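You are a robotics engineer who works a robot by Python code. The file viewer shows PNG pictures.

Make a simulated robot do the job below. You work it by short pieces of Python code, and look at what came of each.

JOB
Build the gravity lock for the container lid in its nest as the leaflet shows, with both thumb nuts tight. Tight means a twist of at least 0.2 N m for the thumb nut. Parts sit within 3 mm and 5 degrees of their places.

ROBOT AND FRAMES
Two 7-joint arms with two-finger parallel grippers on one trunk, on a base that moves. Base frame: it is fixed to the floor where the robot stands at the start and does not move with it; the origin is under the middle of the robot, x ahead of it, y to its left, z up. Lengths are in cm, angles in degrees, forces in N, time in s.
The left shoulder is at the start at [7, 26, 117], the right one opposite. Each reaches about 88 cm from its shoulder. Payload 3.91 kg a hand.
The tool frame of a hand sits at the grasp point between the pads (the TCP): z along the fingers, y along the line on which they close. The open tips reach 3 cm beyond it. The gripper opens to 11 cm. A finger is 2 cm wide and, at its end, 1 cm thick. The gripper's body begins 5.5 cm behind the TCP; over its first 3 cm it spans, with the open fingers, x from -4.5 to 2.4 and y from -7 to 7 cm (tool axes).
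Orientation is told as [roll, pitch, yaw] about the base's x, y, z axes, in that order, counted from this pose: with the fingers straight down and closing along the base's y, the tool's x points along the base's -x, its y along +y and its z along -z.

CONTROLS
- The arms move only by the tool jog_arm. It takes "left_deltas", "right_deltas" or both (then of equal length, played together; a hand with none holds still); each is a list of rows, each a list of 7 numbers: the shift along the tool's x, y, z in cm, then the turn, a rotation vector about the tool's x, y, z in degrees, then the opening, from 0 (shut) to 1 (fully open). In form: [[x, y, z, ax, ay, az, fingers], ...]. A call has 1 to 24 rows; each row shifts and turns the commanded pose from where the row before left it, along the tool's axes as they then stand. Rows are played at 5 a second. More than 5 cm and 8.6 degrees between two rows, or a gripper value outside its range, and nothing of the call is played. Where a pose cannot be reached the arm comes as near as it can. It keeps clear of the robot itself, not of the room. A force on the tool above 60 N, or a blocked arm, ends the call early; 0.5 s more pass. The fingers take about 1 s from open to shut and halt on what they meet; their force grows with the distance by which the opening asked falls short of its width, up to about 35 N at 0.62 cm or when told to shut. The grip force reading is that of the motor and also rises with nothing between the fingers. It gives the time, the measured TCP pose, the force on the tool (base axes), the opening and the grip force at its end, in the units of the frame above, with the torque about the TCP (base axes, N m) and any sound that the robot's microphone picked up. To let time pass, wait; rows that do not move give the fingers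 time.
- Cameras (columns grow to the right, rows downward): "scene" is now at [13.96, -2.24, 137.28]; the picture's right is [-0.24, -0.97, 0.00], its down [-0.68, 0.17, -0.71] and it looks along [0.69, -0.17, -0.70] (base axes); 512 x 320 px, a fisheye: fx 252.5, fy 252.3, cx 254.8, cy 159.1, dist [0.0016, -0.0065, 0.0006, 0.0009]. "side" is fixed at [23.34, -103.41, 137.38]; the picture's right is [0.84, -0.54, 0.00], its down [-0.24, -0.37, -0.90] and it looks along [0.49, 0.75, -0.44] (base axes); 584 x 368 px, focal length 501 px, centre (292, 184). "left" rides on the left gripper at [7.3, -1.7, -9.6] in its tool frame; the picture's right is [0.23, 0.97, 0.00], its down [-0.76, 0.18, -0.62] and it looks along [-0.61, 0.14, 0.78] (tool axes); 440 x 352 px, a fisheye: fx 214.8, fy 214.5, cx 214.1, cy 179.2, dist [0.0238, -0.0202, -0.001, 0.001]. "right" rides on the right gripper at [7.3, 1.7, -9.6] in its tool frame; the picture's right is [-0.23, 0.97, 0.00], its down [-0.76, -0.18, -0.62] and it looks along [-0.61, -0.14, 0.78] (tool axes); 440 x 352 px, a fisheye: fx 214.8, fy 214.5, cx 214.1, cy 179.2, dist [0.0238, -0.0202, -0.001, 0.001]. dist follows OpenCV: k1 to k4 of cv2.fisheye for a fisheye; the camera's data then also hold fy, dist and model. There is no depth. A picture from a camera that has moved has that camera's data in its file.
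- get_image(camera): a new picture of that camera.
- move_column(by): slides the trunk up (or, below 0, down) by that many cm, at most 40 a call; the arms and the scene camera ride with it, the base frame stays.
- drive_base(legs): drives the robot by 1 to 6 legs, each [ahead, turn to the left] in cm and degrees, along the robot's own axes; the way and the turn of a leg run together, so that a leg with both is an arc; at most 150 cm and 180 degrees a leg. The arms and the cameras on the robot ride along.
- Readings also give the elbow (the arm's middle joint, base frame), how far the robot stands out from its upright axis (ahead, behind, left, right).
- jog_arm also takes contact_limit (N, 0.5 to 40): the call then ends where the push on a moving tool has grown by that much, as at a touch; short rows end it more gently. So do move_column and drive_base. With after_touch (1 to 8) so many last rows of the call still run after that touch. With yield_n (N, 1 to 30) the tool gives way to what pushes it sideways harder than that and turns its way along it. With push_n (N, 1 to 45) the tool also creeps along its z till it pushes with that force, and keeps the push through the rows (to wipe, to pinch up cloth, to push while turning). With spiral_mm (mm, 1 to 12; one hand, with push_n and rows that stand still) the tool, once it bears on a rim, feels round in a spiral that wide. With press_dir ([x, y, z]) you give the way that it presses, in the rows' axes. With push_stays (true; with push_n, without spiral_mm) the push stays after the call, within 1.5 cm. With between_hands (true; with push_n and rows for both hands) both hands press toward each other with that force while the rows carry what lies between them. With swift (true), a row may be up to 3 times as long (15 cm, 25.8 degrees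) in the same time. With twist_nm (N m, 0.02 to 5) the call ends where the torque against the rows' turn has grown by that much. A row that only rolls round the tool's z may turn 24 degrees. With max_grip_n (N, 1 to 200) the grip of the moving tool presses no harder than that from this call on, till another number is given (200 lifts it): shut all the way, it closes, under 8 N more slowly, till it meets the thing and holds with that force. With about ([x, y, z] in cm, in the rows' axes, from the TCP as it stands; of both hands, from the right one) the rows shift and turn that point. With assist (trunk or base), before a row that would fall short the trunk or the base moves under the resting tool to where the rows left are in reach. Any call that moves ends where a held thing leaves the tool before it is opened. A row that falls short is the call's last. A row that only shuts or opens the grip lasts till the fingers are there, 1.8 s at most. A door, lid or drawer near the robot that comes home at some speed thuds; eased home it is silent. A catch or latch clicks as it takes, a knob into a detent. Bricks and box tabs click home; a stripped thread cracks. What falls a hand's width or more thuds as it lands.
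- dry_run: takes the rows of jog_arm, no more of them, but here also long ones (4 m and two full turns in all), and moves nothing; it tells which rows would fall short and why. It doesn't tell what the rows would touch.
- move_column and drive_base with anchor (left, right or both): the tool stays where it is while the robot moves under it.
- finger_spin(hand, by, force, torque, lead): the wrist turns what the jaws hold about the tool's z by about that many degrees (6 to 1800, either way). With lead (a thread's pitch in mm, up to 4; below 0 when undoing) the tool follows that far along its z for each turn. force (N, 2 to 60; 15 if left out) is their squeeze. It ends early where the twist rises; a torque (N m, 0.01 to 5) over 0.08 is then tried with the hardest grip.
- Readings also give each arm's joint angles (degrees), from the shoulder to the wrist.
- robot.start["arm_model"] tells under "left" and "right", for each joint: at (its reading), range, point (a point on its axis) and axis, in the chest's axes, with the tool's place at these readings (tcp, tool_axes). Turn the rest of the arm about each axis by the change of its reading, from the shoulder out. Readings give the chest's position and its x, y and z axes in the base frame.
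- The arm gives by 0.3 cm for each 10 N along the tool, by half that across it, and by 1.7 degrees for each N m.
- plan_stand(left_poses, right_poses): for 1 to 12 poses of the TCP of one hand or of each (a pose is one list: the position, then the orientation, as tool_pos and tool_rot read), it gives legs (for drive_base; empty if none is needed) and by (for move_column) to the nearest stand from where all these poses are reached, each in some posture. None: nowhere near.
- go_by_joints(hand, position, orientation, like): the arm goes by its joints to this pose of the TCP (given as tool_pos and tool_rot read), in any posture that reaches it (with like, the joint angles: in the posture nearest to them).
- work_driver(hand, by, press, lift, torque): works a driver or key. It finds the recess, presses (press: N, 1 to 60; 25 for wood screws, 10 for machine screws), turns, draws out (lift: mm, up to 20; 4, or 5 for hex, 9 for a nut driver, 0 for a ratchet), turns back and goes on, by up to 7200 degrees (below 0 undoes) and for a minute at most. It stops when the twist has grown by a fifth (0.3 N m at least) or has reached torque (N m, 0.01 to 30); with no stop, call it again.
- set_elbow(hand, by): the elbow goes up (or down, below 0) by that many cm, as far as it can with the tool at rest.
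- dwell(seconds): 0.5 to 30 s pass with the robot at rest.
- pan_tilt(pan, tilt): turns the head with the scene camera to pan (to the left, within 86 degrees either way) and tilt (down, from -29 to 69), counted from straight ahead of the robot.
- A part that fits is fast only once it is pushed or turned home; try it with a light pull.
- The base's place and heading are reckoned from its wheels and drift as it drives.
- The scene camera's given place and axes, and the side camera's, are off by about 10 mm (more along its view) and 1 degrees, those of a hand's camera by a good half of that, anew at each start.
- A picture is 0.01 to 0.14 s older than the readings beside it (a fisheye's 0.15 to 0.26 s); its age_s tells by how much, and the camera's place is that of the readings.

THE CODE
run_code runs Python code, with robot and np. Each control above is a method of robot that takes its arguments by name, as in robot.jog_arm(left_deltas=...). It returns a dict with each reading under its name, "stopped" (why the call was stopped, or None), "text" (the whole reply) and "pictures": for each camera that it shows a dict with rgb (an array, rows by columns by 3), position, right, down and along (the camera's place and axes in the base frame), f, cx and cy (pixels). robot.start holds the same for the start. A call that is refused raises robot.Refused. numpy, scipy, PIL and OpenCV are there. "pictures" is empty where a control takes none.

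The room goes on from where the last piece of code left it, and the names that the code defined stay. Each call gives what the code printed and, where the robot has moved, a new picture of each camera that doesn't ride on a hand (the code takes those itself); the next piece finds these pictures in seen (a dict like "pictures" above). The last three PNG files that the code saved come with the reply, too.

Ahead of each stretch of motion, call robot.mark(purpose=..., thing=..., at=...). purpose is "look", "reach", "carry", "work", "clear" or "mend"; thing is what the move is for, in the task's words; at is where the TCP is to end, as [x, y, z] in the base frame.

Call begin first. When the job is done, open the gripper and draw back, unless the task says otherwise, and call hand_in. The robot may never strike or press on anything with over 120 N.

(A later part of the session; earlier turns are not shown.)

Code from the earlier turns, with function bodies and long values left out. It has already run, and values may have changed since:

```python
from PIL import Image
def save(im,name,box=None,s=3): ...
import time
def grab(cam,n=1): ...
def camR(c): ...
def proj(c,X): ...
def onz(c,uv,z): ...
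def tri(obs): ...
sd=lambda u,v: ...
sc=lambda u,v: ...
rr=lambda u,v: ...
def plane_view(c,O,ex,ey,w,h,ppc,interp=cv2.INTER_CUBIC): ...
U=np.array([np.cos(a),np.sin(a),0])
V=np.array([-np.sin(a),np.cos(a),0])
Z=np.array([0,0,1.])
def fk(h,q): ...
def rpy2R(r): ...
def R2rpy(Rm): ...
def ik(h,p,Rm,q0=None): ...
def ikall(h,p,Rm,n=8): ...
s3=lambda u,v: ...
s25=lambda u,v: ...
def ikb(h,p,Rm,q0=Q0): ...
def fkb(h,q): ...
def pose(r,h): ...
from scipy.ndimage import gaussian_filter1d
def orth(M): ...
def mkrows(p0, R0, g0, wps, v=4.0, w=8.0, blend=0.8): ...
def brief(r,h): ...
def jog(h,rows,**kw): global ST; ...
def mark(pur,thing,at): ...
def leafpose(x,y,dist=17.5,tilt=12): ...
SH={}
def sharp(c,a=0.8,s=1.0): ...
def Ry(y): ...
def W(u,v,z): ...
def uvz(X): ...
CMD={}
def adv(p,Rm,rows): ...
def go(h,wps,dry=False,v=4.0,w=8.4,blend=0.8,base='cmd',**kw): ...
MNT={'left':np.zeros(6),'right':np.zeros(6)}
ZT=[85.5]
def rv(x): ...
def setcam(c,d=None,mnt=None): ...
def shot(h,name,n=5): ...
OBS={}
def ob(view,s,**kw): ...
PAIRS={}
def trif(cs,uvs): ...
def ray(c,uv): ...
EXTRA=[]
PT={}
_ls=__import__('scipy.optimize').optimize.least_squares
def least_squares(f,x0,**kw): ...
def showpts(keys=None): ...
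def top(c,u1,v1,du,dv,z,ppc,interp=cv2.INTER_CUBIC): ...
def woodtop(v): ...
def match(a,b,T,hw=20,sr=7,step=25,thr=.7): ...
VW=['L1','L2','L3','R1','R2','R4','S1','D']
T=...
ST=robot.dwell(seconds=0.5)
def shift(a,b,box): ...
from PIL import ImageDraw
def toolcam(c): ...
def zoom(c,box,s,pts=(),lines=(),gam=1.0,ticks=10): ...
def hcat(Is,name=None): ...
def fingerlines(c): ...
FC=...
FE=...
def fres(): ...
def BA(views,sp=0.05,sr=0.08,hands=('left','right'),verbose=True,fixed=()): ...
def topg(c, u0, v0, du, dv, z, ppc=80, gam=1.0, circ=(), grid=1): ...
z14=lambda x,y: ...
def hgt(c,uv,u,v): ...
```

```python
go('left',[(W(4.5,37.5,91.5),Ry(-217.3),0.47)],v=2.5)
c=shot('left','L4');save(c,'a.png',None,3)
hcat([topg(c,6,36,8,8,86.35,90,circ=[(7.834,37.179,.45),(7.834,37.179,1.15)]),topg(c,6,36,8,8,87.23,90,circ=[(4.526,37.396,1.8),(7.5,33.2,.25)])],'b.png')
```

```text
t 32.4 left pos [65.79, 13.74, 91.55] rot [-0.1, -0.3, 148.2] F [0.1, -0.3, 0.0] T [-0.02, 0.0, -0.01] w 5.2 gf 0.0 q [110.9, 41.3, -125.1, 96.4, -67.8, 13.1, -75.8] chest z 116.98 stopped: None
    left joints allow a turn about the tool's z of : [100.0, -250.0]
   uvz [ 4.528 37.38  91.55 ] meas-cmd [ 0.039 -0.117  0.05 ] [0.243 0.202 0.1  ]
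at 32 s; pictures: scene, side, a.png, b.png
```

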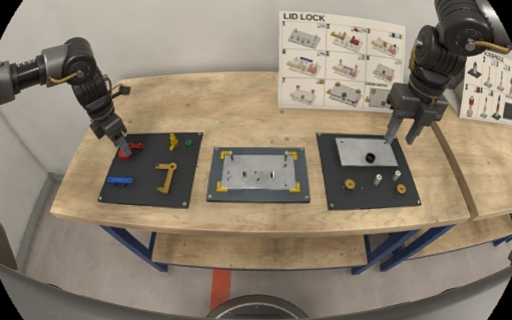

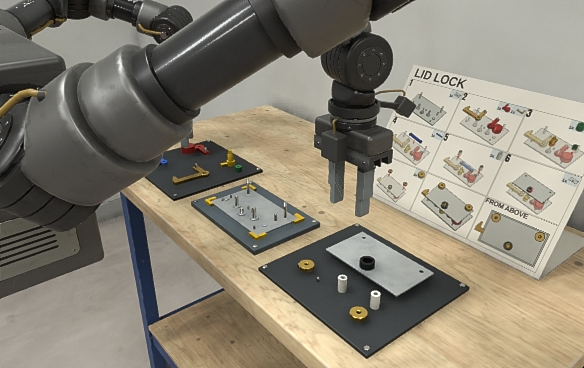

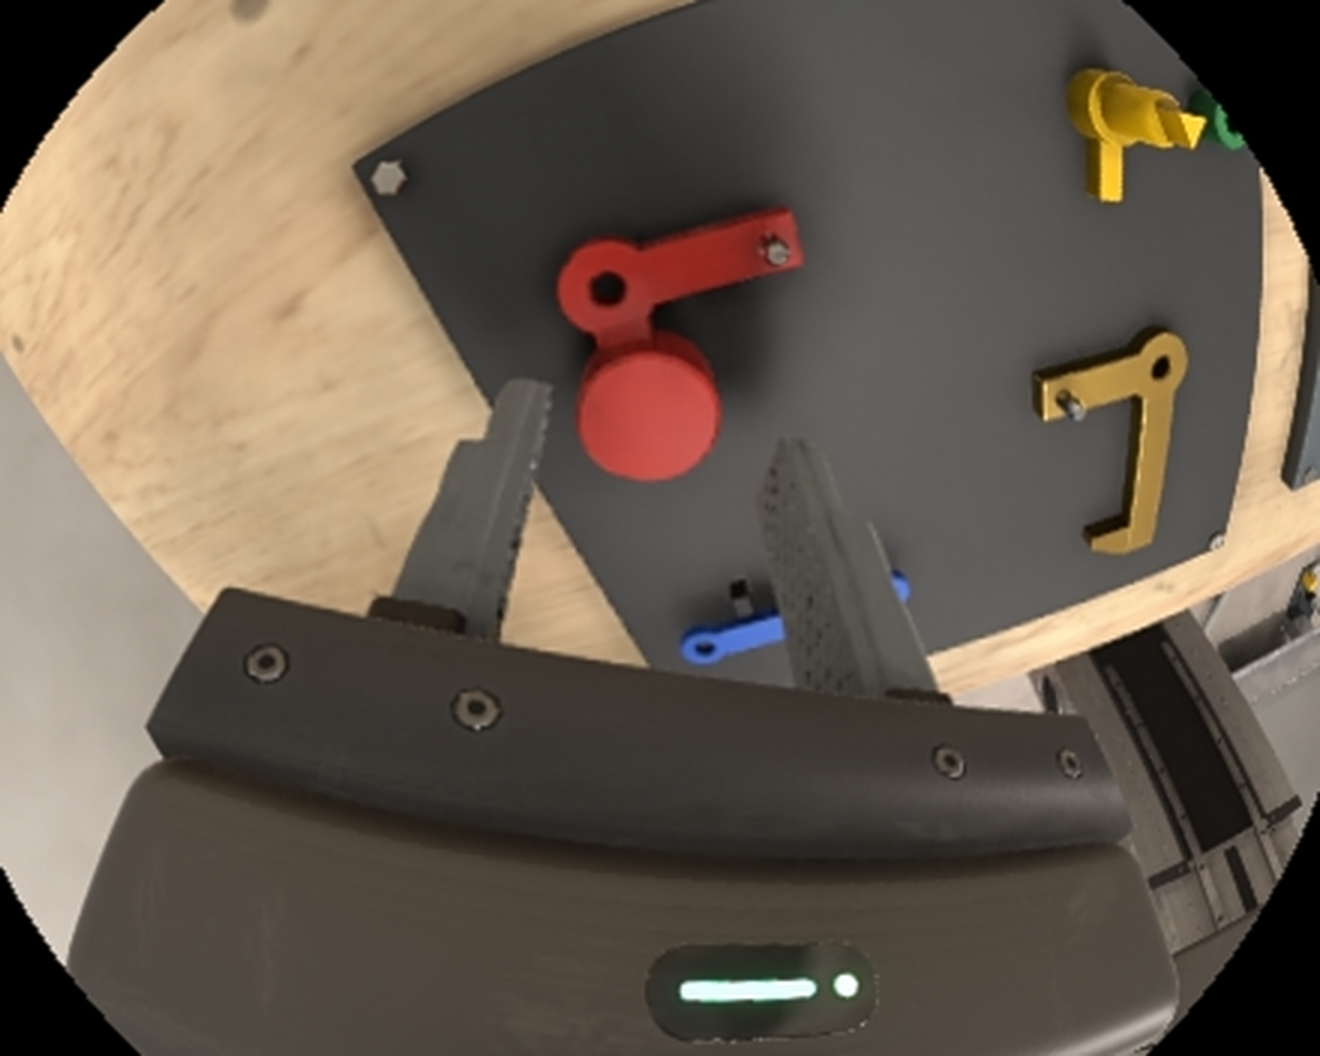

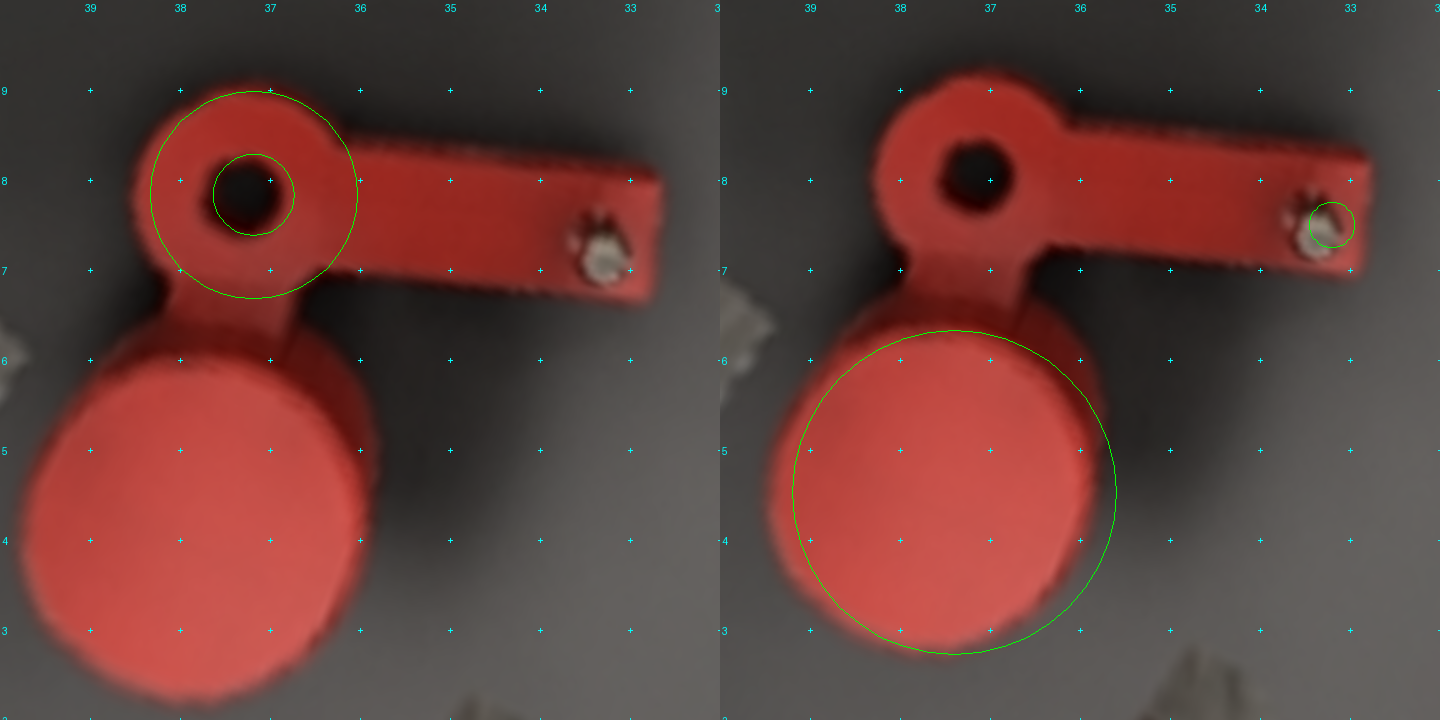

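```python
from scipy.ndimage import map_coordinates
def chan(c,k):
    im=(np.asarray(c['rgb'],np.float32)/255)**2.2;r,g,b=im[...,0],im[...,1],im[...,2]
    return {'r':r,'g':g,'b':b,'lum':.3*r+.6*g+.1*b,'red':r-g,'gold':(r+g)/2-b,'green':g-r,'blue':b-r}[k]
def edges(c,X,Nn,k,rng=.25,sign=-1):
    I=chan(c,k);s=np.linspace(-rng,rng,41);uv=proj(c,(X[:,None]+Nn[:,None]*s[None,:,None]).reshape(-1,3))
    pr=map_coordinates(I,[uv[:,1],uv[:,0]],order=3,mode='nearest').reshape(len(X),-1)
    g=gaussian_filter1d(pr,1.5,axis=1,order=1,mode='nearest');g=g*sign if sign else np.abs(g)
    i=g.argmax(1);mx=g.max(1);w=np.clip(g-.6*mx[:,None],0,None)*(np.abs(np.arange(41)[None]-i[:,None])<9)
    return (w*s).sum(1)/(w.sum(1)+1e-12),mx
def fitcirc(c,X0,r,k,sign=-1,arc=(0,360),rng=.25,fixr=False,ex=U,ey=V,n=60):
    X0=np.array(X0,float);t=np.radians(np.concatenate([np.linspace(a,b,n,endpoint=False) for a,b in np.reshape(arc,(-1,2))]));Nn=np.outer(np.cos(t),ex)+np.outer(np.sin(t),ey)
    for it in range(3):
        e,m=edges(c,X0+r*Nn,Nn,k,rng if it==0 else min(rng,.15),sign);A=np.c_[np.cos(t),np.sin(t),np.ones(len(t))*(not fixr)]
        s=_ls(lambda x:np.r_[A@x-e,x*1e-3],np.zeros(3),loss='cauchy',f_scale=.03).x;X0=X0+s[0]*ex+s[1]*ey;r+=s[2]
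    return X0,r,np.std(A@s-e)
for v in ('L1','L2','L3','L4'):
    c=SH[v];dv=.15 if v=='L4' else 0
    for nm,X0,r,k,sg,arc in [('rh',W(7.83,37.18+dv,86.35),1.2,'red',-1,(-40,130)),('rw',W(4.526,37.396+dv*1.5,87.23),1.8,'red',-1,(0,360))]:
        X,r,e=fitcirc(c,X0,r,k,sg,arc);print(v,nm,uvz(X),round(r,3),round(e,3),proj(c,X)[0],OBS[nm].get(v))
        if nm=='rw': OBS[nm][v]=proj(c,X)[0]
    X,r,e=fitcirc(c,W(7.83,37.18+dv,86.35),.45,'red',1);print(v,'hole',uvz(X),round(r,3),round(e,3),proj(c,X)[0]);OBS['rh'][v]=proj(c,X)[0]
ob('L4',3,LtBL=(388,177),LtFR=(1217,543),bL=(705,648),hh=(1162,368),rp=(777,253))
T['L4']=woodtop('L4');T['L3']=woodtop('L3');T['L1']=woodtop('L1')
print(match('L4','L3',T),match('L4','L1',T))
VW.append('L4');BA(VW,sp=.07,sr=.1);showpts(['rh','rw','rp','hh','LtBL','bL'])
```

```text
L1 rh [ 7.888 37.165 86.35 ] 1.111 0.03 [168.5   139.232] [168.7 138.7]
L1 rw [ 4.746 37.404 87.23 ] 1.751 0.037 [171.364 127.483] [171.1 126.3]
L1 hole [ 7.805 37.14  86.35 ] 0.45 0.024 [168.437 138.85 ]
L2 rh [ 7.844 37.185 86.35 ] 1.108 0.009 [270.017  94.273] [269.5    94.167]
L2 rw [ 4.637 37.39  87.23 ] 1.749 0.028 [250.585  88.584] [249.833  88.5  ]
L2 hole [ 7.801 37.148 86.35 ] 0.466 0.018 [269.664  94.421]
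L3 rh [ 7.773 37.18  86.35 ] 1.152 0.01 [226.247  70.413] [226.167  69.5  ]
L3 rw [ 4.525 37.407 87.23 ] 1.753 0.025 [216.406 101.251] [216.167 101.167]
L3 hole [ 7.797 37.182 86.35 ] 0.481 0.01 [226.294  70.195]
L4 rh [ 7.774 37.282 86.35 ] 1.181 0.016 [202.572  96.266] None
L4 rw [ 4.591 37.651 87.23 ] 1.763 0.045 [215.669 139.463] None
L4 hole [ 7.807 37.309 86.35 ] 0.471 0.012 [202.038  96.013]
12 27
rms 0.614451627788523 2752 ZT [np.float64(84.83665717066135)] 0.0531919859007374
left [ 0.035 -0.449 -0.248 -0.083 -0.306 -0.523] sd [0.024 0.023 0.036 0.063 0.071 0.081]
right [ 0.756  0.049 -0.348  0.42  -0.659 -0.156] sd [0.026 0.024 0.035 0.067 0.077 0.077]
   L1 [-0.068  0.167 -0.035 -0.058  0.023 -0.109]
   L2 [ 0.073 -0.35  -0.253 -0.846 -0.102 -0.08 ]
   L3 [ 0.036 -0.064 -0.061  0.047  0.069 -0.014]
   R1 [ 0.002  0.019  0.025  0.006 -0.024 -0.008]
   R2 [-0.095  0.026 -0.146 -0.091 -0.104  0.115]
   R4 [ 0.003  0.036 -0.022 -0.005  0.008 -0.05 ]
   S1 [-0.204 -1.452 -0.141  1.046  0.138  0.051]
   D [-0.543 -0.447 -0.331 -0.148  0.331  0.144]
   L4 [ 0.028 -0.129  0.155  0.023 -0.011  1.327]
LtBL [12.682 41.049 85.745] [0.4 0.4 0.3 0.  0.1]
bL [-4.471 39.097 86.894] [0.1 0.1 0.1 0.1]
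hh [ 0.642 21.894 86.304] [0.4 0.1 0.1 0.1]
rh [ 7.795 37.279 86.355] [0.2 0.2 0.2 0.1]
rw [ 4.602 37.524 87.394] [0.2 0.1 0.1 0.1]
rp [ 7.497 33.302 87.288] [0.2 0.2 0.1]
at 32 s; pictures: none, as the robot has not moved
```

```python
def shot(h,name,n=5,wait=True):
    global ST
    if wait: ST=robot.dwell(seconds=0.5);print('   rest',h,uvz(ST[h+'_tool_pos']),ST[h+'_tool_rot'],'F',ST.get(h+'_mean force'),'T',ST[h+'_ft_torque'],'w',ST[h+'_grip_width'])
    c=grab(h,n);c['hand']=h;c['tp'],c['tR']=pose(ST,h);c['w']=ST[h+'_grip_width'];c['given']=(c['position'].copy(),camR(c));c['d']=np.zeros(6);SH[name]=c;setcam(c);return c
old=SH['L4'];c=shot('left','L4')
def track(a,b,uv,hw=9):
    x,y=np.round(uv).astype(int);return uv+shift(a,b,(max(x-hw,0),max(y-hw,0),x+hw,y+hw))
for k,o in OBS.items():
    if 'L4' in o and k not in('rw',): n=track(old,c,o['L4']);print(k,n-o['L4']);o['L4']=n
X,r,e=fitcirc(c,W(4.6,37.55,87.35),1.75,'red');print(uvz(X),r,e);OBS['rw']['L4']=proj(c,X)[0]
T={v:woodtop(v) for v in ('L1','L3','L4')};print(match('L4','L3',T),match('L4','L1',T))
BA(VW,sp=.07,sr=.1);showpts(['rh','rw','rp','hh','LtBL','bL'])
w=uvz(PT['rw']);hcat([topg(c,6,36,8,8,w[2],120,gam=.6,circ=[(w[0],w[1],1.75),(w[0],w[1],1.75,85.5)])],'a.png')
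```

```text
rest left [ 4.547 37.368 91.54 ] [-0.1, -0.3, 148.4] F [0.27, 0.3, 0.3] T [-0.01, 0.0, 0.0] w 5.2
LtFR [ 3.997 -1.823]
LtBL [-2.325  3.155]
bL [2.576 1.993]
hh [ 2.849 -1.892]
rh [-0.562  2.04 ]
rp [-0.546  0.599]
[ 4.428 37.695 87.35 ] 1.7280985945961325 0.04536778369761867
12 27
rms 0.5567290446365321 2752 ZT [np.float64(84.897140931719)] 0.05040022303054462
left [ 0.037 -0.428 -0.234 -0.068 -0.317 -0.41 ] sd [0.024 0.022 0.035 0.062 0.071 0.075]
right [ 0.76   0.047 -0.359  0.419 -0.656 -0.171] sd [0.026 0.024 0.034 0.067 0.078 0.077]
   L1 [-0.077  0.131  0.009 -0.051  0.035  0.015]
   L2 [ 0.061 -0.379 -0.198 -0.839 -0.102  0.047]
   L3 [ 0.02  -0.088 -0.005  0.023  0.06   0.115]
   R1 [ 0.018  0.037  0.045  0.007 -0.026 -0.005]
   R2 [-0.08   0.047 -0.114 -0.081 -0.105  0.119]
   R4 [-0.004  0.044  0.007  0.     0.009 -0.049]
   S1 [-0.183 -1.472 -0.112  1.048  0.141  0.068]
   D [-0.494 -0.416 -0.309 -0.147  0.332  0.161]
   L4 [ 0.041 -0.124 -0.043  0.037 -0.007 -0.076]
LtBL [12.659 41.021 85.804] [0.4 0.4 0.3 0.1 0. ]
bL [-4.484 39.066 86.961] [0.1 0.1 0.1 0.1]
hh [ 0.632 21.86  86.363] [0.3 0.1 0.2 0.1]
rh [ 7.771 37.25  86.419] [0.2 0.2 0.2 0.1]
rw [ 4.576 37.513 87.523] [0.1 0.2 0.2 0.1]
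rp [ 7.485 33.295 87.358] [0.4 0.1 0.1]
at 33 s; pictures: scene, side, a.png
```

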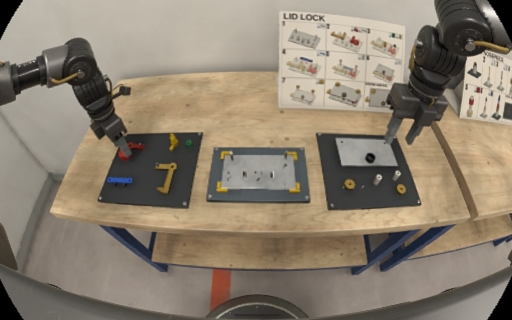

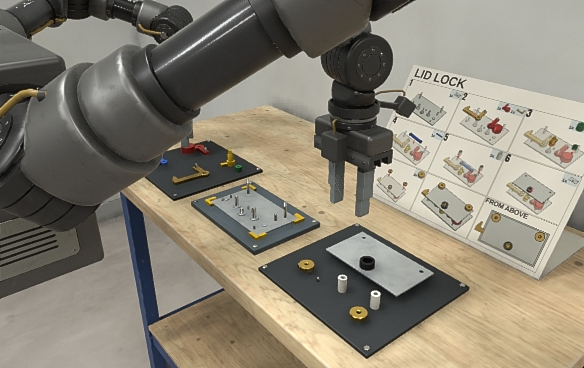

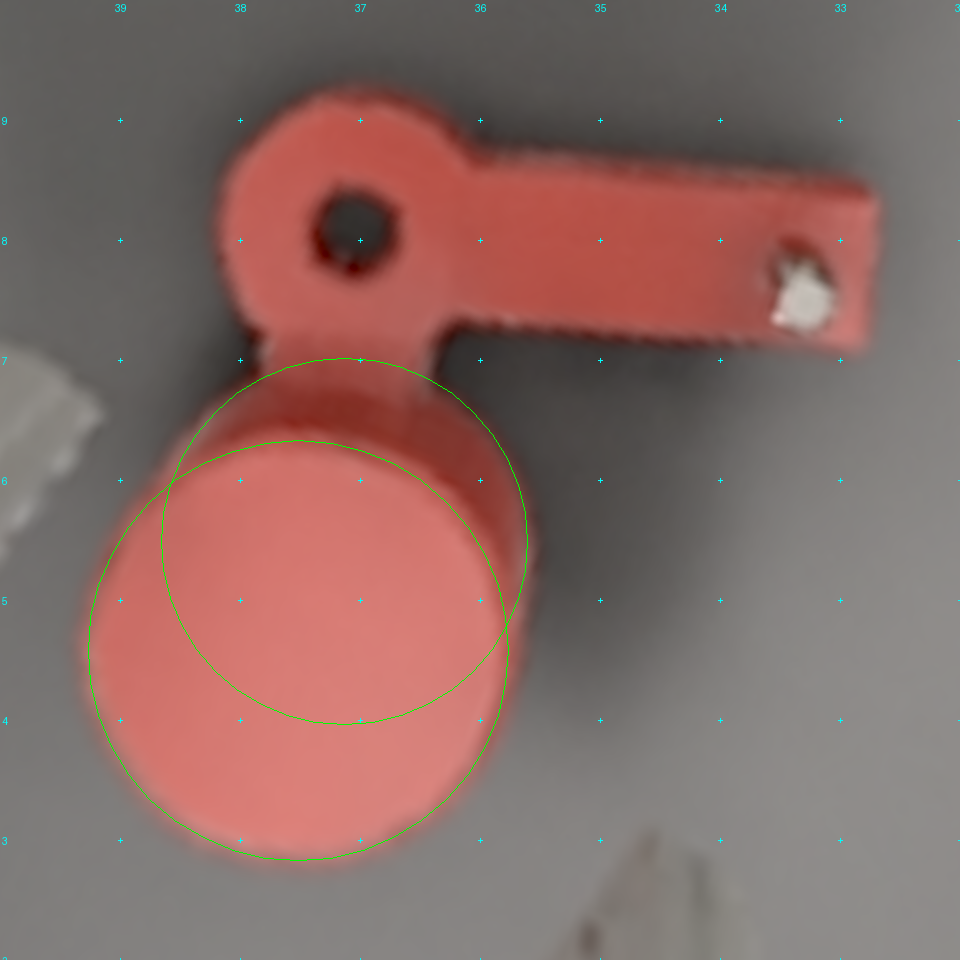

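```python
def true(c): return c['tp']+c['d'][:3],rv(c['d'][3:])@c['tR']
OFF={}
def setoff(c):
    h=c['hand'];p,Rm=true(c);OFF[h]=(CMD[h][0]-p,CMD[h][1]@Rm.T);print('   true',uvz(p),R2rpy(Rm),'off',OFF[h][0])
def C(h,p,Rm,g=None,v=None):
    o=OFF.get(h,(np.zeros(3),np.eye(3)));return (np.asarray(p)+o[0],o[1]@Rm,g)+(() if v is None else (v,))
def grip(h,g,n=1,**kw):
    return jog(h,[[0,0,0,0,0,0,float(g)]]*n,**kw)
setoff(SH['L4'])
go('left',[C('left',W(4.56,37.5,89.35),Ry(-217.3),0.42)],v=1.2)
grip('left',0)
c=shot('left','L5');save(c,'a.png',None,3)
hcat([topg(c,6,36,8,8,86.4,90,circ=[(7.771,37.25,.47),(7.771,37.25,1.17)]),topg(c,6,36,8,8,87.45,90,circ=[(4.56,37.5,1.75),(7.485,33.295,.25)])],'b.png')
```

```text
true [ 4.576 37.241 91.497] [ -0.135  -0.313 148.324] off [-0.1    0.251  0.003]
t 34.2 left pos [65.83, 14.24, 89.16] rot [-0.1, 0.3, 148.0] F [0.8, 0.5, 0.2] T [0.0, -0.03, 0.0] w 4.58 gf 0.0 q [108.3, 42.1, -125.4, 95.8, -65.5, 11.0, -76.9] chest z 116.97 stopped: None
    left joints allow a turn about the tool's z of : [100.0, -250.0]
   uvz [ 4.615 37.874 89.16 ] meas-cmd [ 0.119  0.126 -0.193] [ 0.205 -0.113  0.125]
t 34.9 left pos [65.84, 14.24, 89.16] rot [-0.1, 0.3, 148.0] F [0.1, -0.3, 0.3] T [-0.03, 0.0, 0.03] w 3.5 gf 35.1 q [108.2, 42.1, -125.4, 95.7, -65.5, 11.1, -77.0] chest z 116.97 stopped: None
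    left_mean force : [-0.24, 0.09, 0.02]
    right_mean force : [0.22, -0.26, -0.27]
    left joints allow a turn about the tool's z of : [100.0, -250.0]
   rest left [ 4.625 37.873 89.16 ] [-0.1, 0.3, 148.0] F [-0.24, 0.75, 0.71] T [-0.05, 0.01, 0.01] w 3.5
at 35 s; pictures: scene, side, a.png, b.png
```

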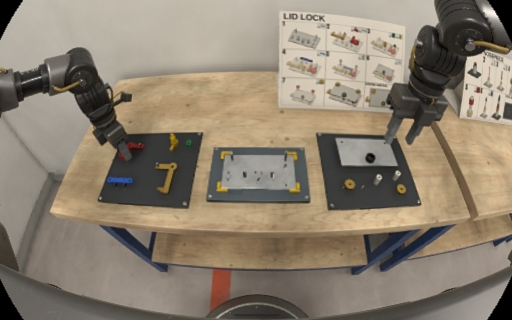

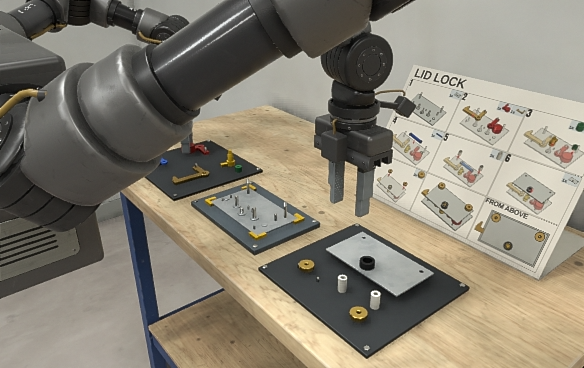

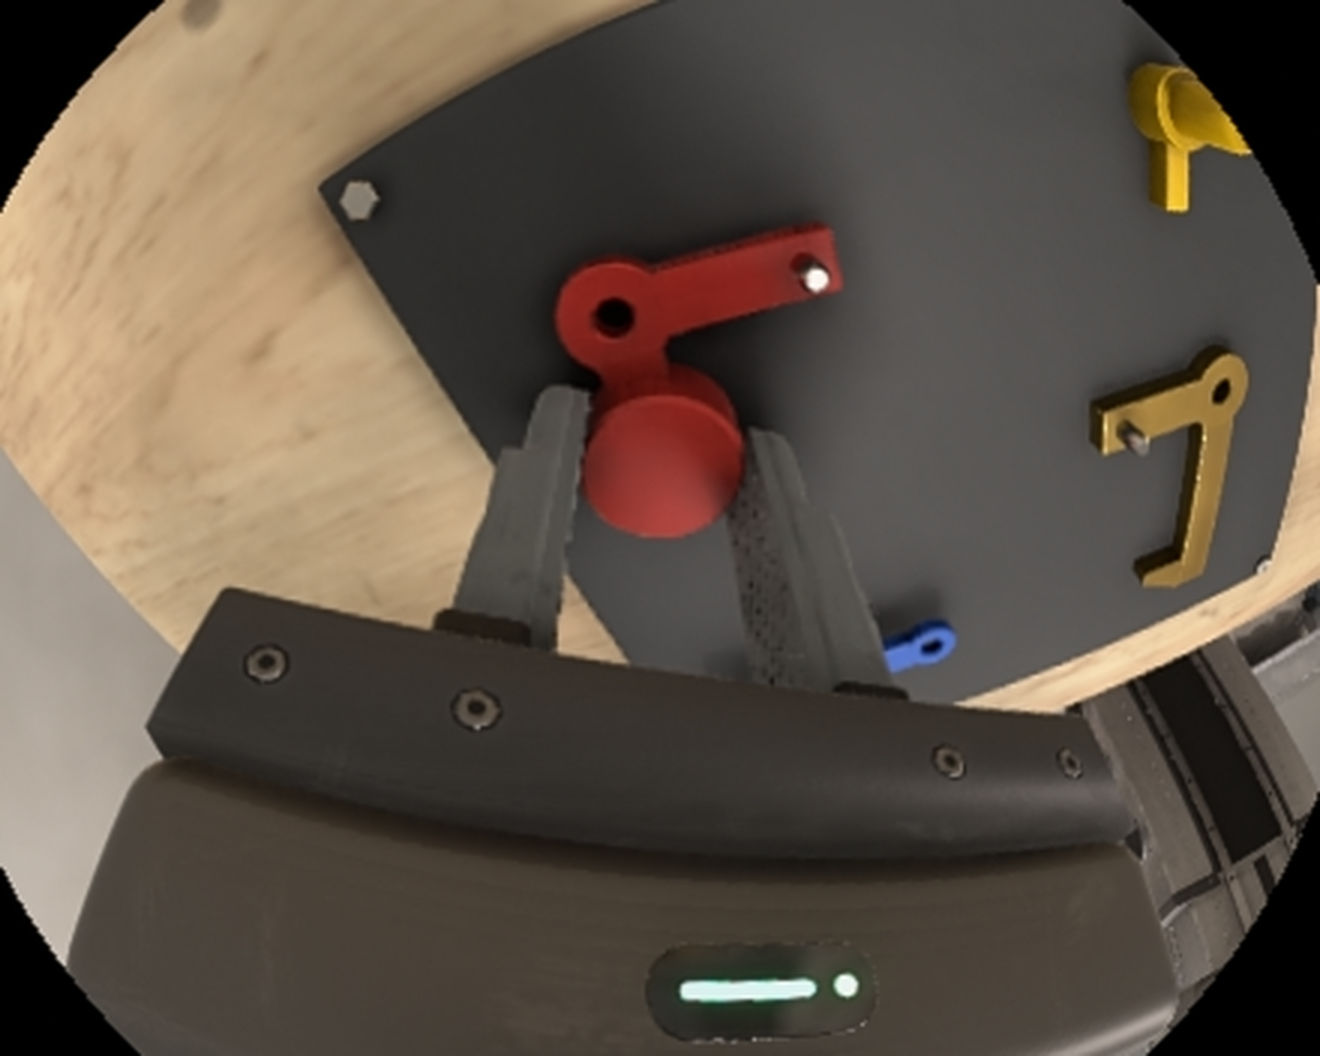

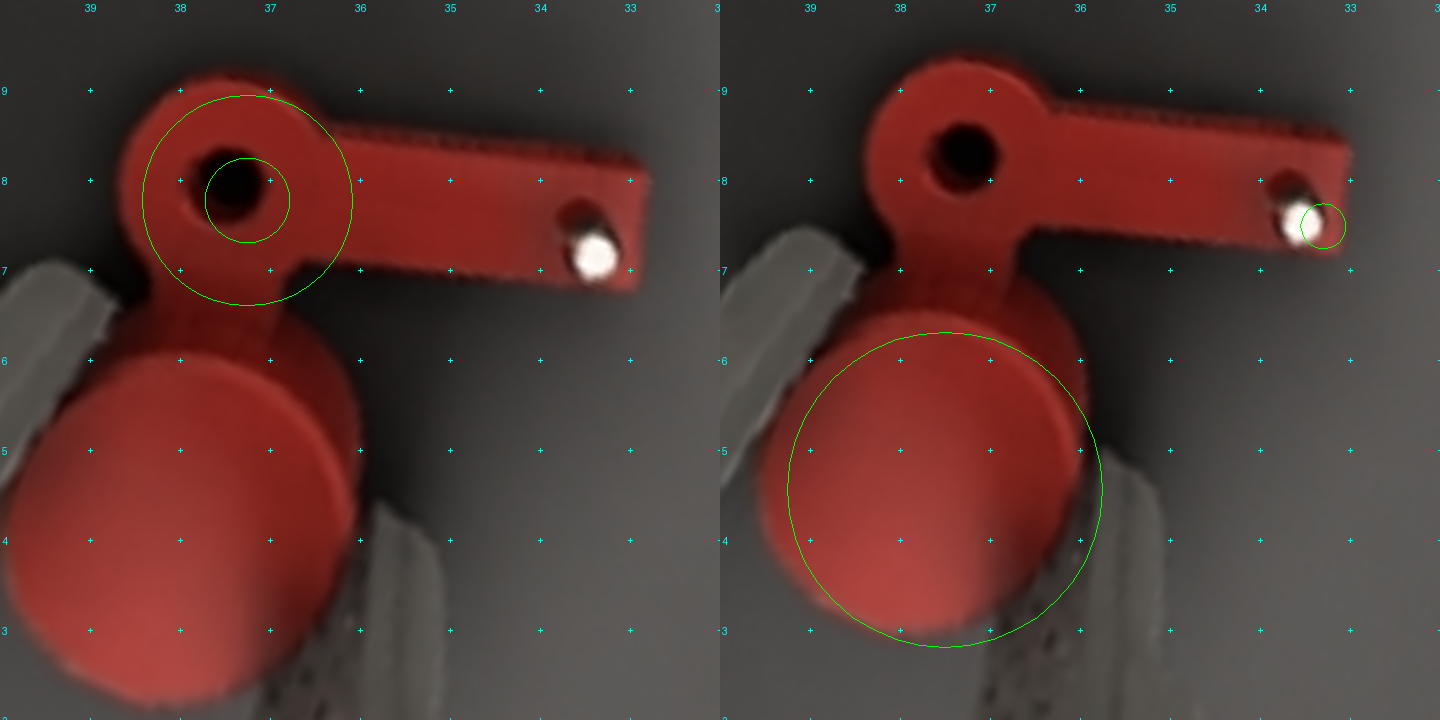

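```python
ob('L5',3,LtBL=(359,200),LtFR=(1264,567),bR=(933,646),hh=(1222,391))
T['L5']=woodtop('L5');print(match('L5','L3',T),match('L5','L4',T),match('L5','L1',T))
VW.append('L5');BA(VW,sp=.07,sr=.1);showpts(['hh','LtBL','bR','LtFR'])
c=SH['L5'];setoff(c);p,Rm=true(c)
Xh,r,e=fitcirc(c,W(7.9,37.4,86.37),.47,'red',1);print(uvz(Xh),r,e,Rm.T@(Xh-p))
Xo,r,e=fitcirc(c,W(7.9,37.4,86.37),1.17,'red',-1,(20,140));print(uvz(Xo),r,e,Rm.T@(Xo-p))
Xp,r,e=fitcirc(c,onz(c,s3(817,279),87.35),.23,'g',-1);print(uvz(Xp),r,e,Rm.T@(Xp-p))
print('arm',np.linalg.norm((Xp-Xh)[:2]),np.degrees(np.arctan2((Xp-Xh)@V,(Xp-Xh)@U)))
for k in ('L3','L4','L5'):
    c=SH[k];print(k,c['tR'].T@(c['given'][0]-c['tp']),c['given'][0]-c['tp']-c['tR']@[7.3,-1.7,-9.6])
```

```text
11 22 23
rms 0.6280205777471113 2878 ZT [np.float64(84.87688926384487)] 0.04781434104375235
left [ 0.037 -0.43  -0.246 -0.077 -0.293 -0.412] sd [0.023 0.021 0.035 0.059 0.068 0.071]
right [ 0.759  0.046 -0.357  0.418 -0.656 -0.177] sd [0.026 0.024 0.034 0.067 0.077 0.076]
   L1 [-0.089  0.173 -0.001 -0.058  0.015  0.019]
   L2 [ 0.048 -0.34  -0.214 -0.866 -0.097  0.05 ]
   L3 [ 0.008 -0.047 -0.023  0.034  0.082  0.119]
   R1 [ 0.014  0.041  0.044  0.007 -0.024 -0.004]
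   R2 [-0.082  0.054 -0.12  -0.077 -0.103  0.12 ]
   R4 [-0.003  0.053  0.001  0.002  0.01  -0.048]
   S1 [-0.203 -1.455 -0.107  1.049  0.144  0.075]
   D [-0.507 -0.433 -0.306 -0.146  0.333  0.169]
   L4 [ 0.049 -0.097 -0.081  0.045  0.075 -0.14 ]
   L5 [ 0.017 -0.078  0.072 -0.053 -0.109  0.037]
LtFR [-9.479 16.817 85.868] [0.7 0.4 0.6 0.2 0.3 0.4 0.4 0.1]
LtBL [12.647 41.073 85.848] [0.4 0.6 0.2 0.2 1.  1. ]
bR [-4.466 32.666 86.932] [0.2 0.2 0.2 0.1]
hh [ 0.62  21.882 86.302] [0.4 0.  0.1 0.3 0.4]
   true [ 4.634 37.794 89.232] [ -0.113   0.421 148.037] off [-0.146 -0.049  0.121]
[ 7.918 37.421 86.37 ] 0.45767936603524434 0.015354312772079508 [ 2.816 -1.691  2.886]
[ 7.877 37.335 86.37 ] 1.2507332692134026 0.011688050419286418 [ 2.835 -1.598  2.886]
[ 7.472 33.419 87.35 ] 0.19638610679190824 0.00748313917855948 [4.897 1.759 1.914]
arm 4.026324106867497 -96.36305977037182
L3 [ 7.369 -1.723 -9.497] [ 0.067  0.03  -0.103]
L4 [ 7.445 -1.938 -9.496] [ 0.248  0.128 -0.105]
L5 [ 7.383 -1.757 -9.618] [0.1   0.004 0.019]
at 35 s; pictures: none, as the robot has not moved
```

```python
HOLE=np.array([2.82,-1.68,2.87])
Rn=Ry(-120.9);pn=W(-2.15,-3.3,0)-Rn@HOLE*[1,1,0]
mark('carry','red weight',pn+90.3*Z)
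OFF.pop('left')
p0=CMD['left'][0]
go('left',[(p0+4*Z,None,0,2.5),(W(-1,10,97.5),Ry(-165),0)])
c=shot('left','L6');save(c,'a.png',None,3)
go('left',[(pn+97.5*Z-Rn@[.5,0,0],Rn,0)])
c=shot('left','L7');save(c,'b.png',None,3)
```

```text
t 37.9 left pos [62.95, -14.14, 97.62] rot [-0.1, 0.0, -159.7] F [0.5, -0.3, -1.9] T [-0.02, 0.03, -0.03] w 3.5 gf 35.0 q [112.3, 12.4, -108.1, 107.1, -71.2, 17.0, 17.6] chest z 116.87 stopped: None
    left joints allow a turn about the tool's z of : [200.0, -150.0]
   uvz [-0.923  9.891 97.62 ] meas-cmd [ 0.087 -0.102  0.12 ] [ 0.094  0.035 -0.1  ]
   rest left [-0.912  9.9   97.62 ] [0.1, 0.1, -159.7] F [0.07, -0.04, -2.22] T [0.01, -0.01, -0.03] w 3.5
t 40.3 left pos [62.99, -31.39, 97.32] rot [-0.1, 0.2, -115.7] F [-0.4, -0.2, -1.7] T [0.0, 0.05, 0.02] w 3.5 gf 35.1 q [112.3, -12.9, -106.8, 86.5, -69.4, 23.1, 67.8] chest z 116.89 stopped: None
    left joints allow a turn about the tool's z of : [150.0, -110.0]
   uvz [-2.507 -7.286 97.32 ] meas-cmd [-0.067 -0.282 -0.18 ] [ 0.224  0.004 -0.2  ]
   rest left [-2.48  -7.319 97.33 ] [-0.2, 0.2, -115.8] F [0.29, 0.11, -1.93] T [-0.02, 0.01, 0.03] w 3.5
at 41 s; pictures: scene, side, a.png, b.png
```

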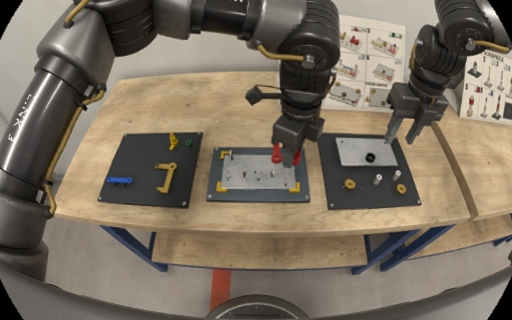

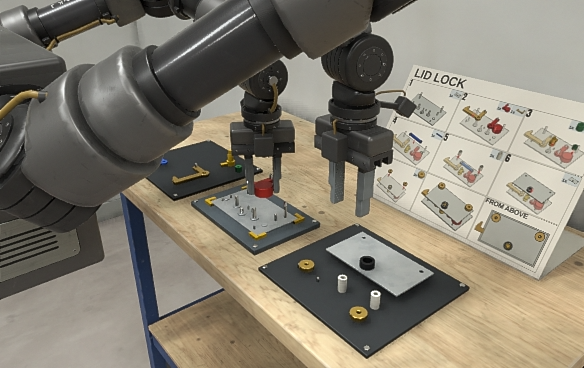

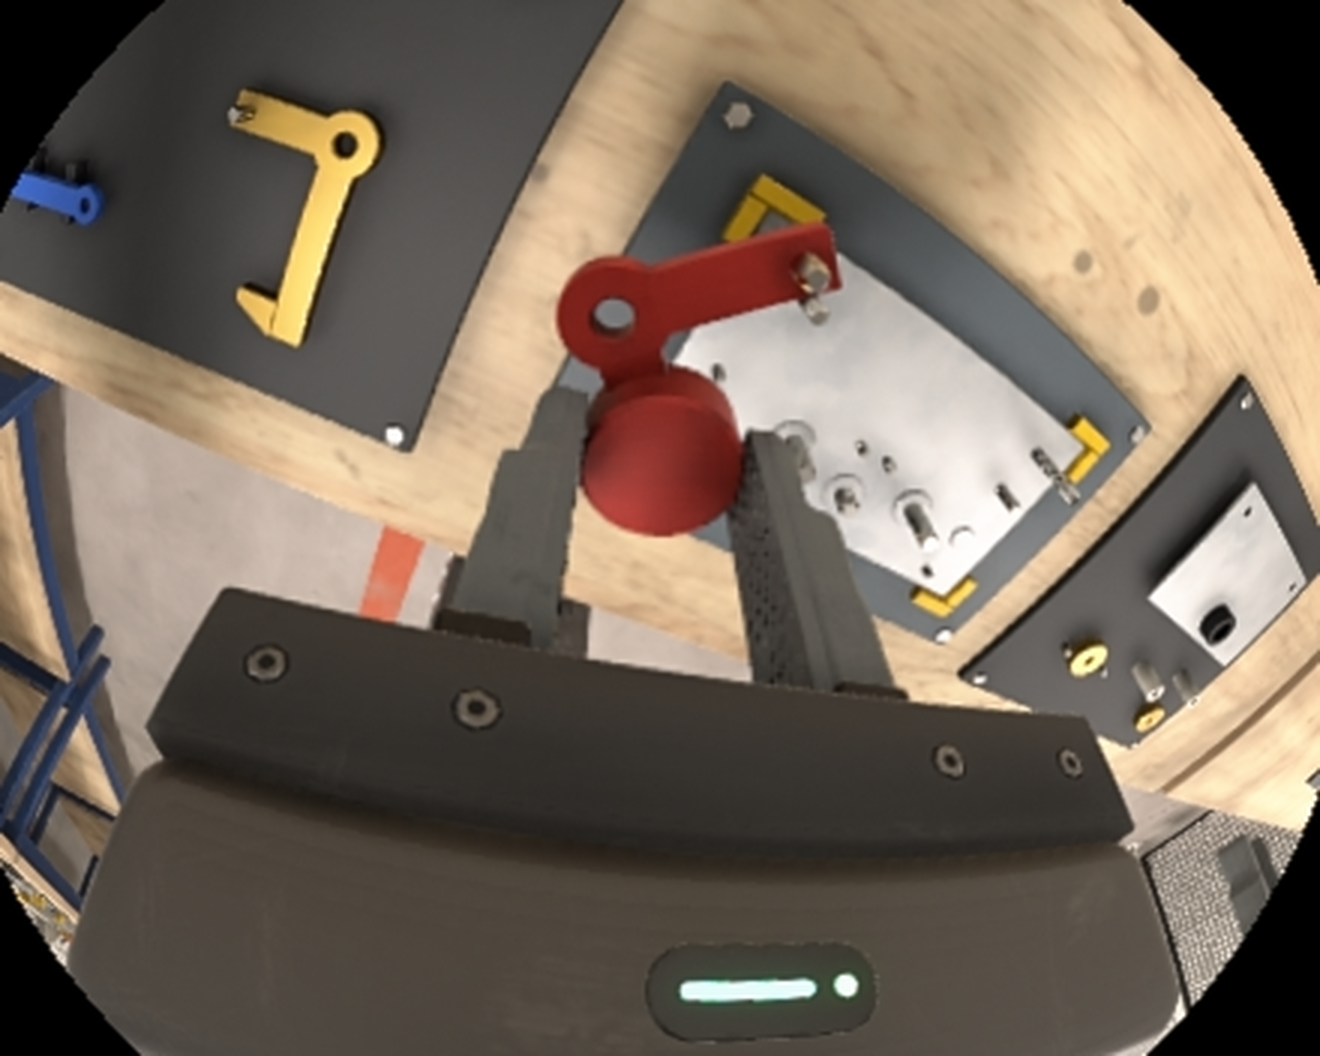

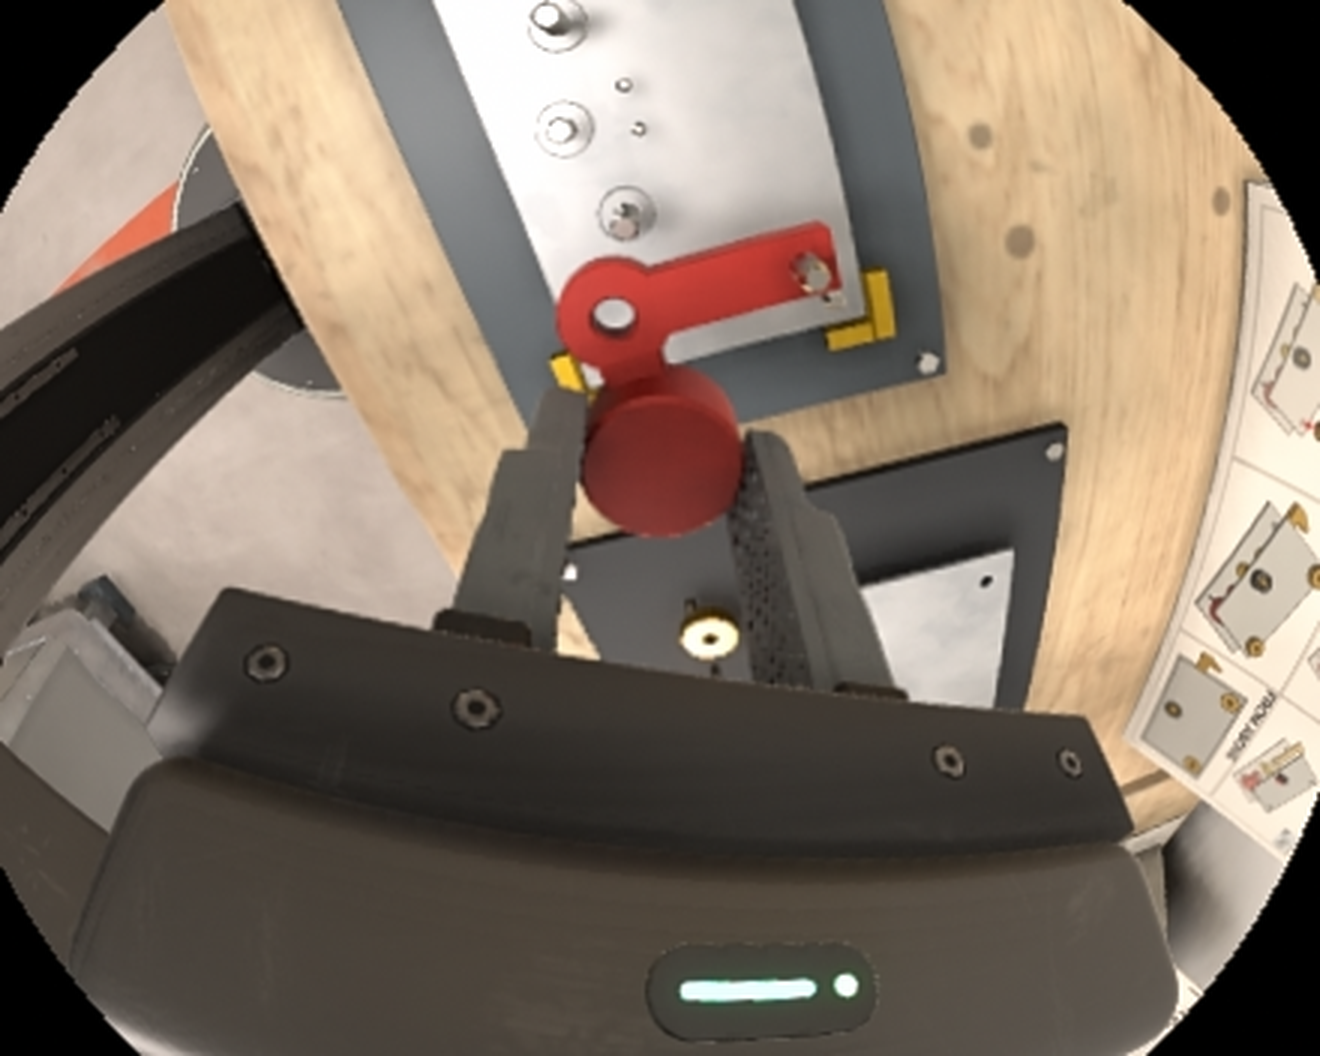

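```python
ob('L6',3,nBL=(737,115),LtFR=(394,434),hh=(345,144),bR=(85,205),nBR=(1137,434),nFR=(943,635),RtFL=(980,678),RtBL=(1247,401),cL=(1248,512),n1=(1088,660))
ob('L7',3,nBR=(928,362),RtBL=(1054,451),RtFL=(569,572),cL=(986,581),n1=(710,638))
def wm(v,others):
    for k in [v]+list(others): T[k]=woodtop(k)
    print(v,[(o,match(v,o,T)) for o in others])
wm('L6',['R4','D','L1']);wm('L7',['L6','R4','D','R1'])
VW+=['L6','L7'];t0=time.time();BA(VW,sp=.07,sr=.1);print(time.time()-t0);showpts()
hcat([topg(SH[v],-2,0,5,11,86.6,130) for v in ('L7',)],'a.png');hcat([topg(SH[v],-1,-2,10,13,86.6,110) for v in ('L6',)],'b.png')
```

```text
L6 [('R4', 24), ('D', 25), ('L1', 19)]
L7 [('L6', 17), ('R4', 10), ('D', 37), ('R1', 28)]
rms 0.609682566018828 3240 ZT [np.float64(84.89522696517369)] 0.04513148282333931
left [ 0.05  -0.429 -0.233 -0.088 -0.351 -0.409] sd [0.022 0.018 0.033 0.048 0.056 0.062]
right [ 0.762  0.047 -0.363  0.418 -0.659 -0.173] sd [0.026 0.024 0.034 0.067 0.077 0.076]
   L1 [-0.105  0.177  0.011 -0.082  0.064  0.016]
   L2 [ 0.026 -0.341 -0.201 -0.812 -0.09   0.05 ]
   L3 [-0.011 -0.039 -0.006  0.035  0.042  0.12 ]
   R1 [-0.01   0.049  0.054  0.006 -0.024 -0.005]
   R2 [-0.104  0.061 -0.107 -0.081 -0.104  0.119]
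   R4 [-0.028  0.061  0.013 -0.     0.013 -0.05 ]
   S1 [-0.225 -1.446 -0.096  1.047  0.14   0.07 ]
   D [-0.535 -0.418 -0.294 -0.147  0.33   0.164]
   L4 [ 0.029 -0.09  -0.062  0.028  0.059 -0.153]
   L5 [-0.005 -0.071  0.094 -0.078 -0.126  0.022]
   L6 [ 0.136 -0.05  -0.041  0.06   0.034 -0.01 ]
   L7 [ 0.019  0.017 -0.039 -0.172 -0.01   0.039]
7.838777303695679
LtFL [-9.586 40.946 85.856] [0.5 0.4 0.6 0.3]
LtFR [-9.504 16.822 85.89 ] [0.6 0.3 0.6 0.3 0.3 0.4 0.3 0.1 0.1]
LtBR [12.64  16.811 85.889] [0.3 0.3 0.6 0.4 0.6]
LtBL [12.626 41.075 85.864] [0.4 0.5 0.3 0.2 1.  1. ]
nFL [-7.523 11.016 86.192] [0.6 0.5 0.6 0.7 0.5]
nBL [ 6.689 11.065 86.283] [0.2 0.4 0.3 0.5 0.2]
bL [-4.512 39.112 86.951] [0.1 0.1 0.1 0.1]
bR [-4.473 32.68  86.97 ] [0.2 0.2 0.2 0.1 0.1]
hh [ 0.633 21.95  86.386] [0.5 0.3 0.  0.3 0.5 0.2]
rh [ 7.751 37.285 86.38 ] [0.2 0.1 0.2 0. ]
rw [ 4.553 37.551 87.491] [0.1 0.1 0.1 0.1]
gr [ 8.253 18.877 86.984] [0.2 0.2 0.1 0.1]
rp [ 7.462 33.322 87.319] [0.3 0.1 0.1]
nFR [ -7.455 -11.172  86.246] [0.4 0.1 0.3 0.4 0.1]
nBR [  6.787 -11.124  86.265] [0.6 0.1 0.4 0.6 0.3 0.2]
RtFL [ -9.389 -16.984  85.884] [0.1 0.4 0.6 0.3 0.4 0.3]
RtFR [ -9.34  -41.16   85.857] [0.3 0.3 0.3 0.3]
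RtBL [ 12.783 -16.886  85.88 ] [0.3 0.7 0.4 0.4 0.1 0.3]
RtBR [ 12.895 -41.108  85.834] [0.3 0.4 0.2]
n1 [ -4.277 -21.97   86.905] [0.4 0.2 0.3 0.2 0.2]
n2 [ -5.967 -36.092  86.965] [0.4 0.2 0.3]
s1 [ -3.258 -29.705  88.223] [0.5 0.2 0.3]
s2 [ -2.071 -35.715  88.229] [0.5 0.3 0.3]
cL [  9.    -22.434  87.142] [0.4 0.3 0.3 0.1 0.3]
cR [  8.924 -35.675  87.25 ] [0.1 0.1]
at 41 s; pictures: a.png, b.png
```

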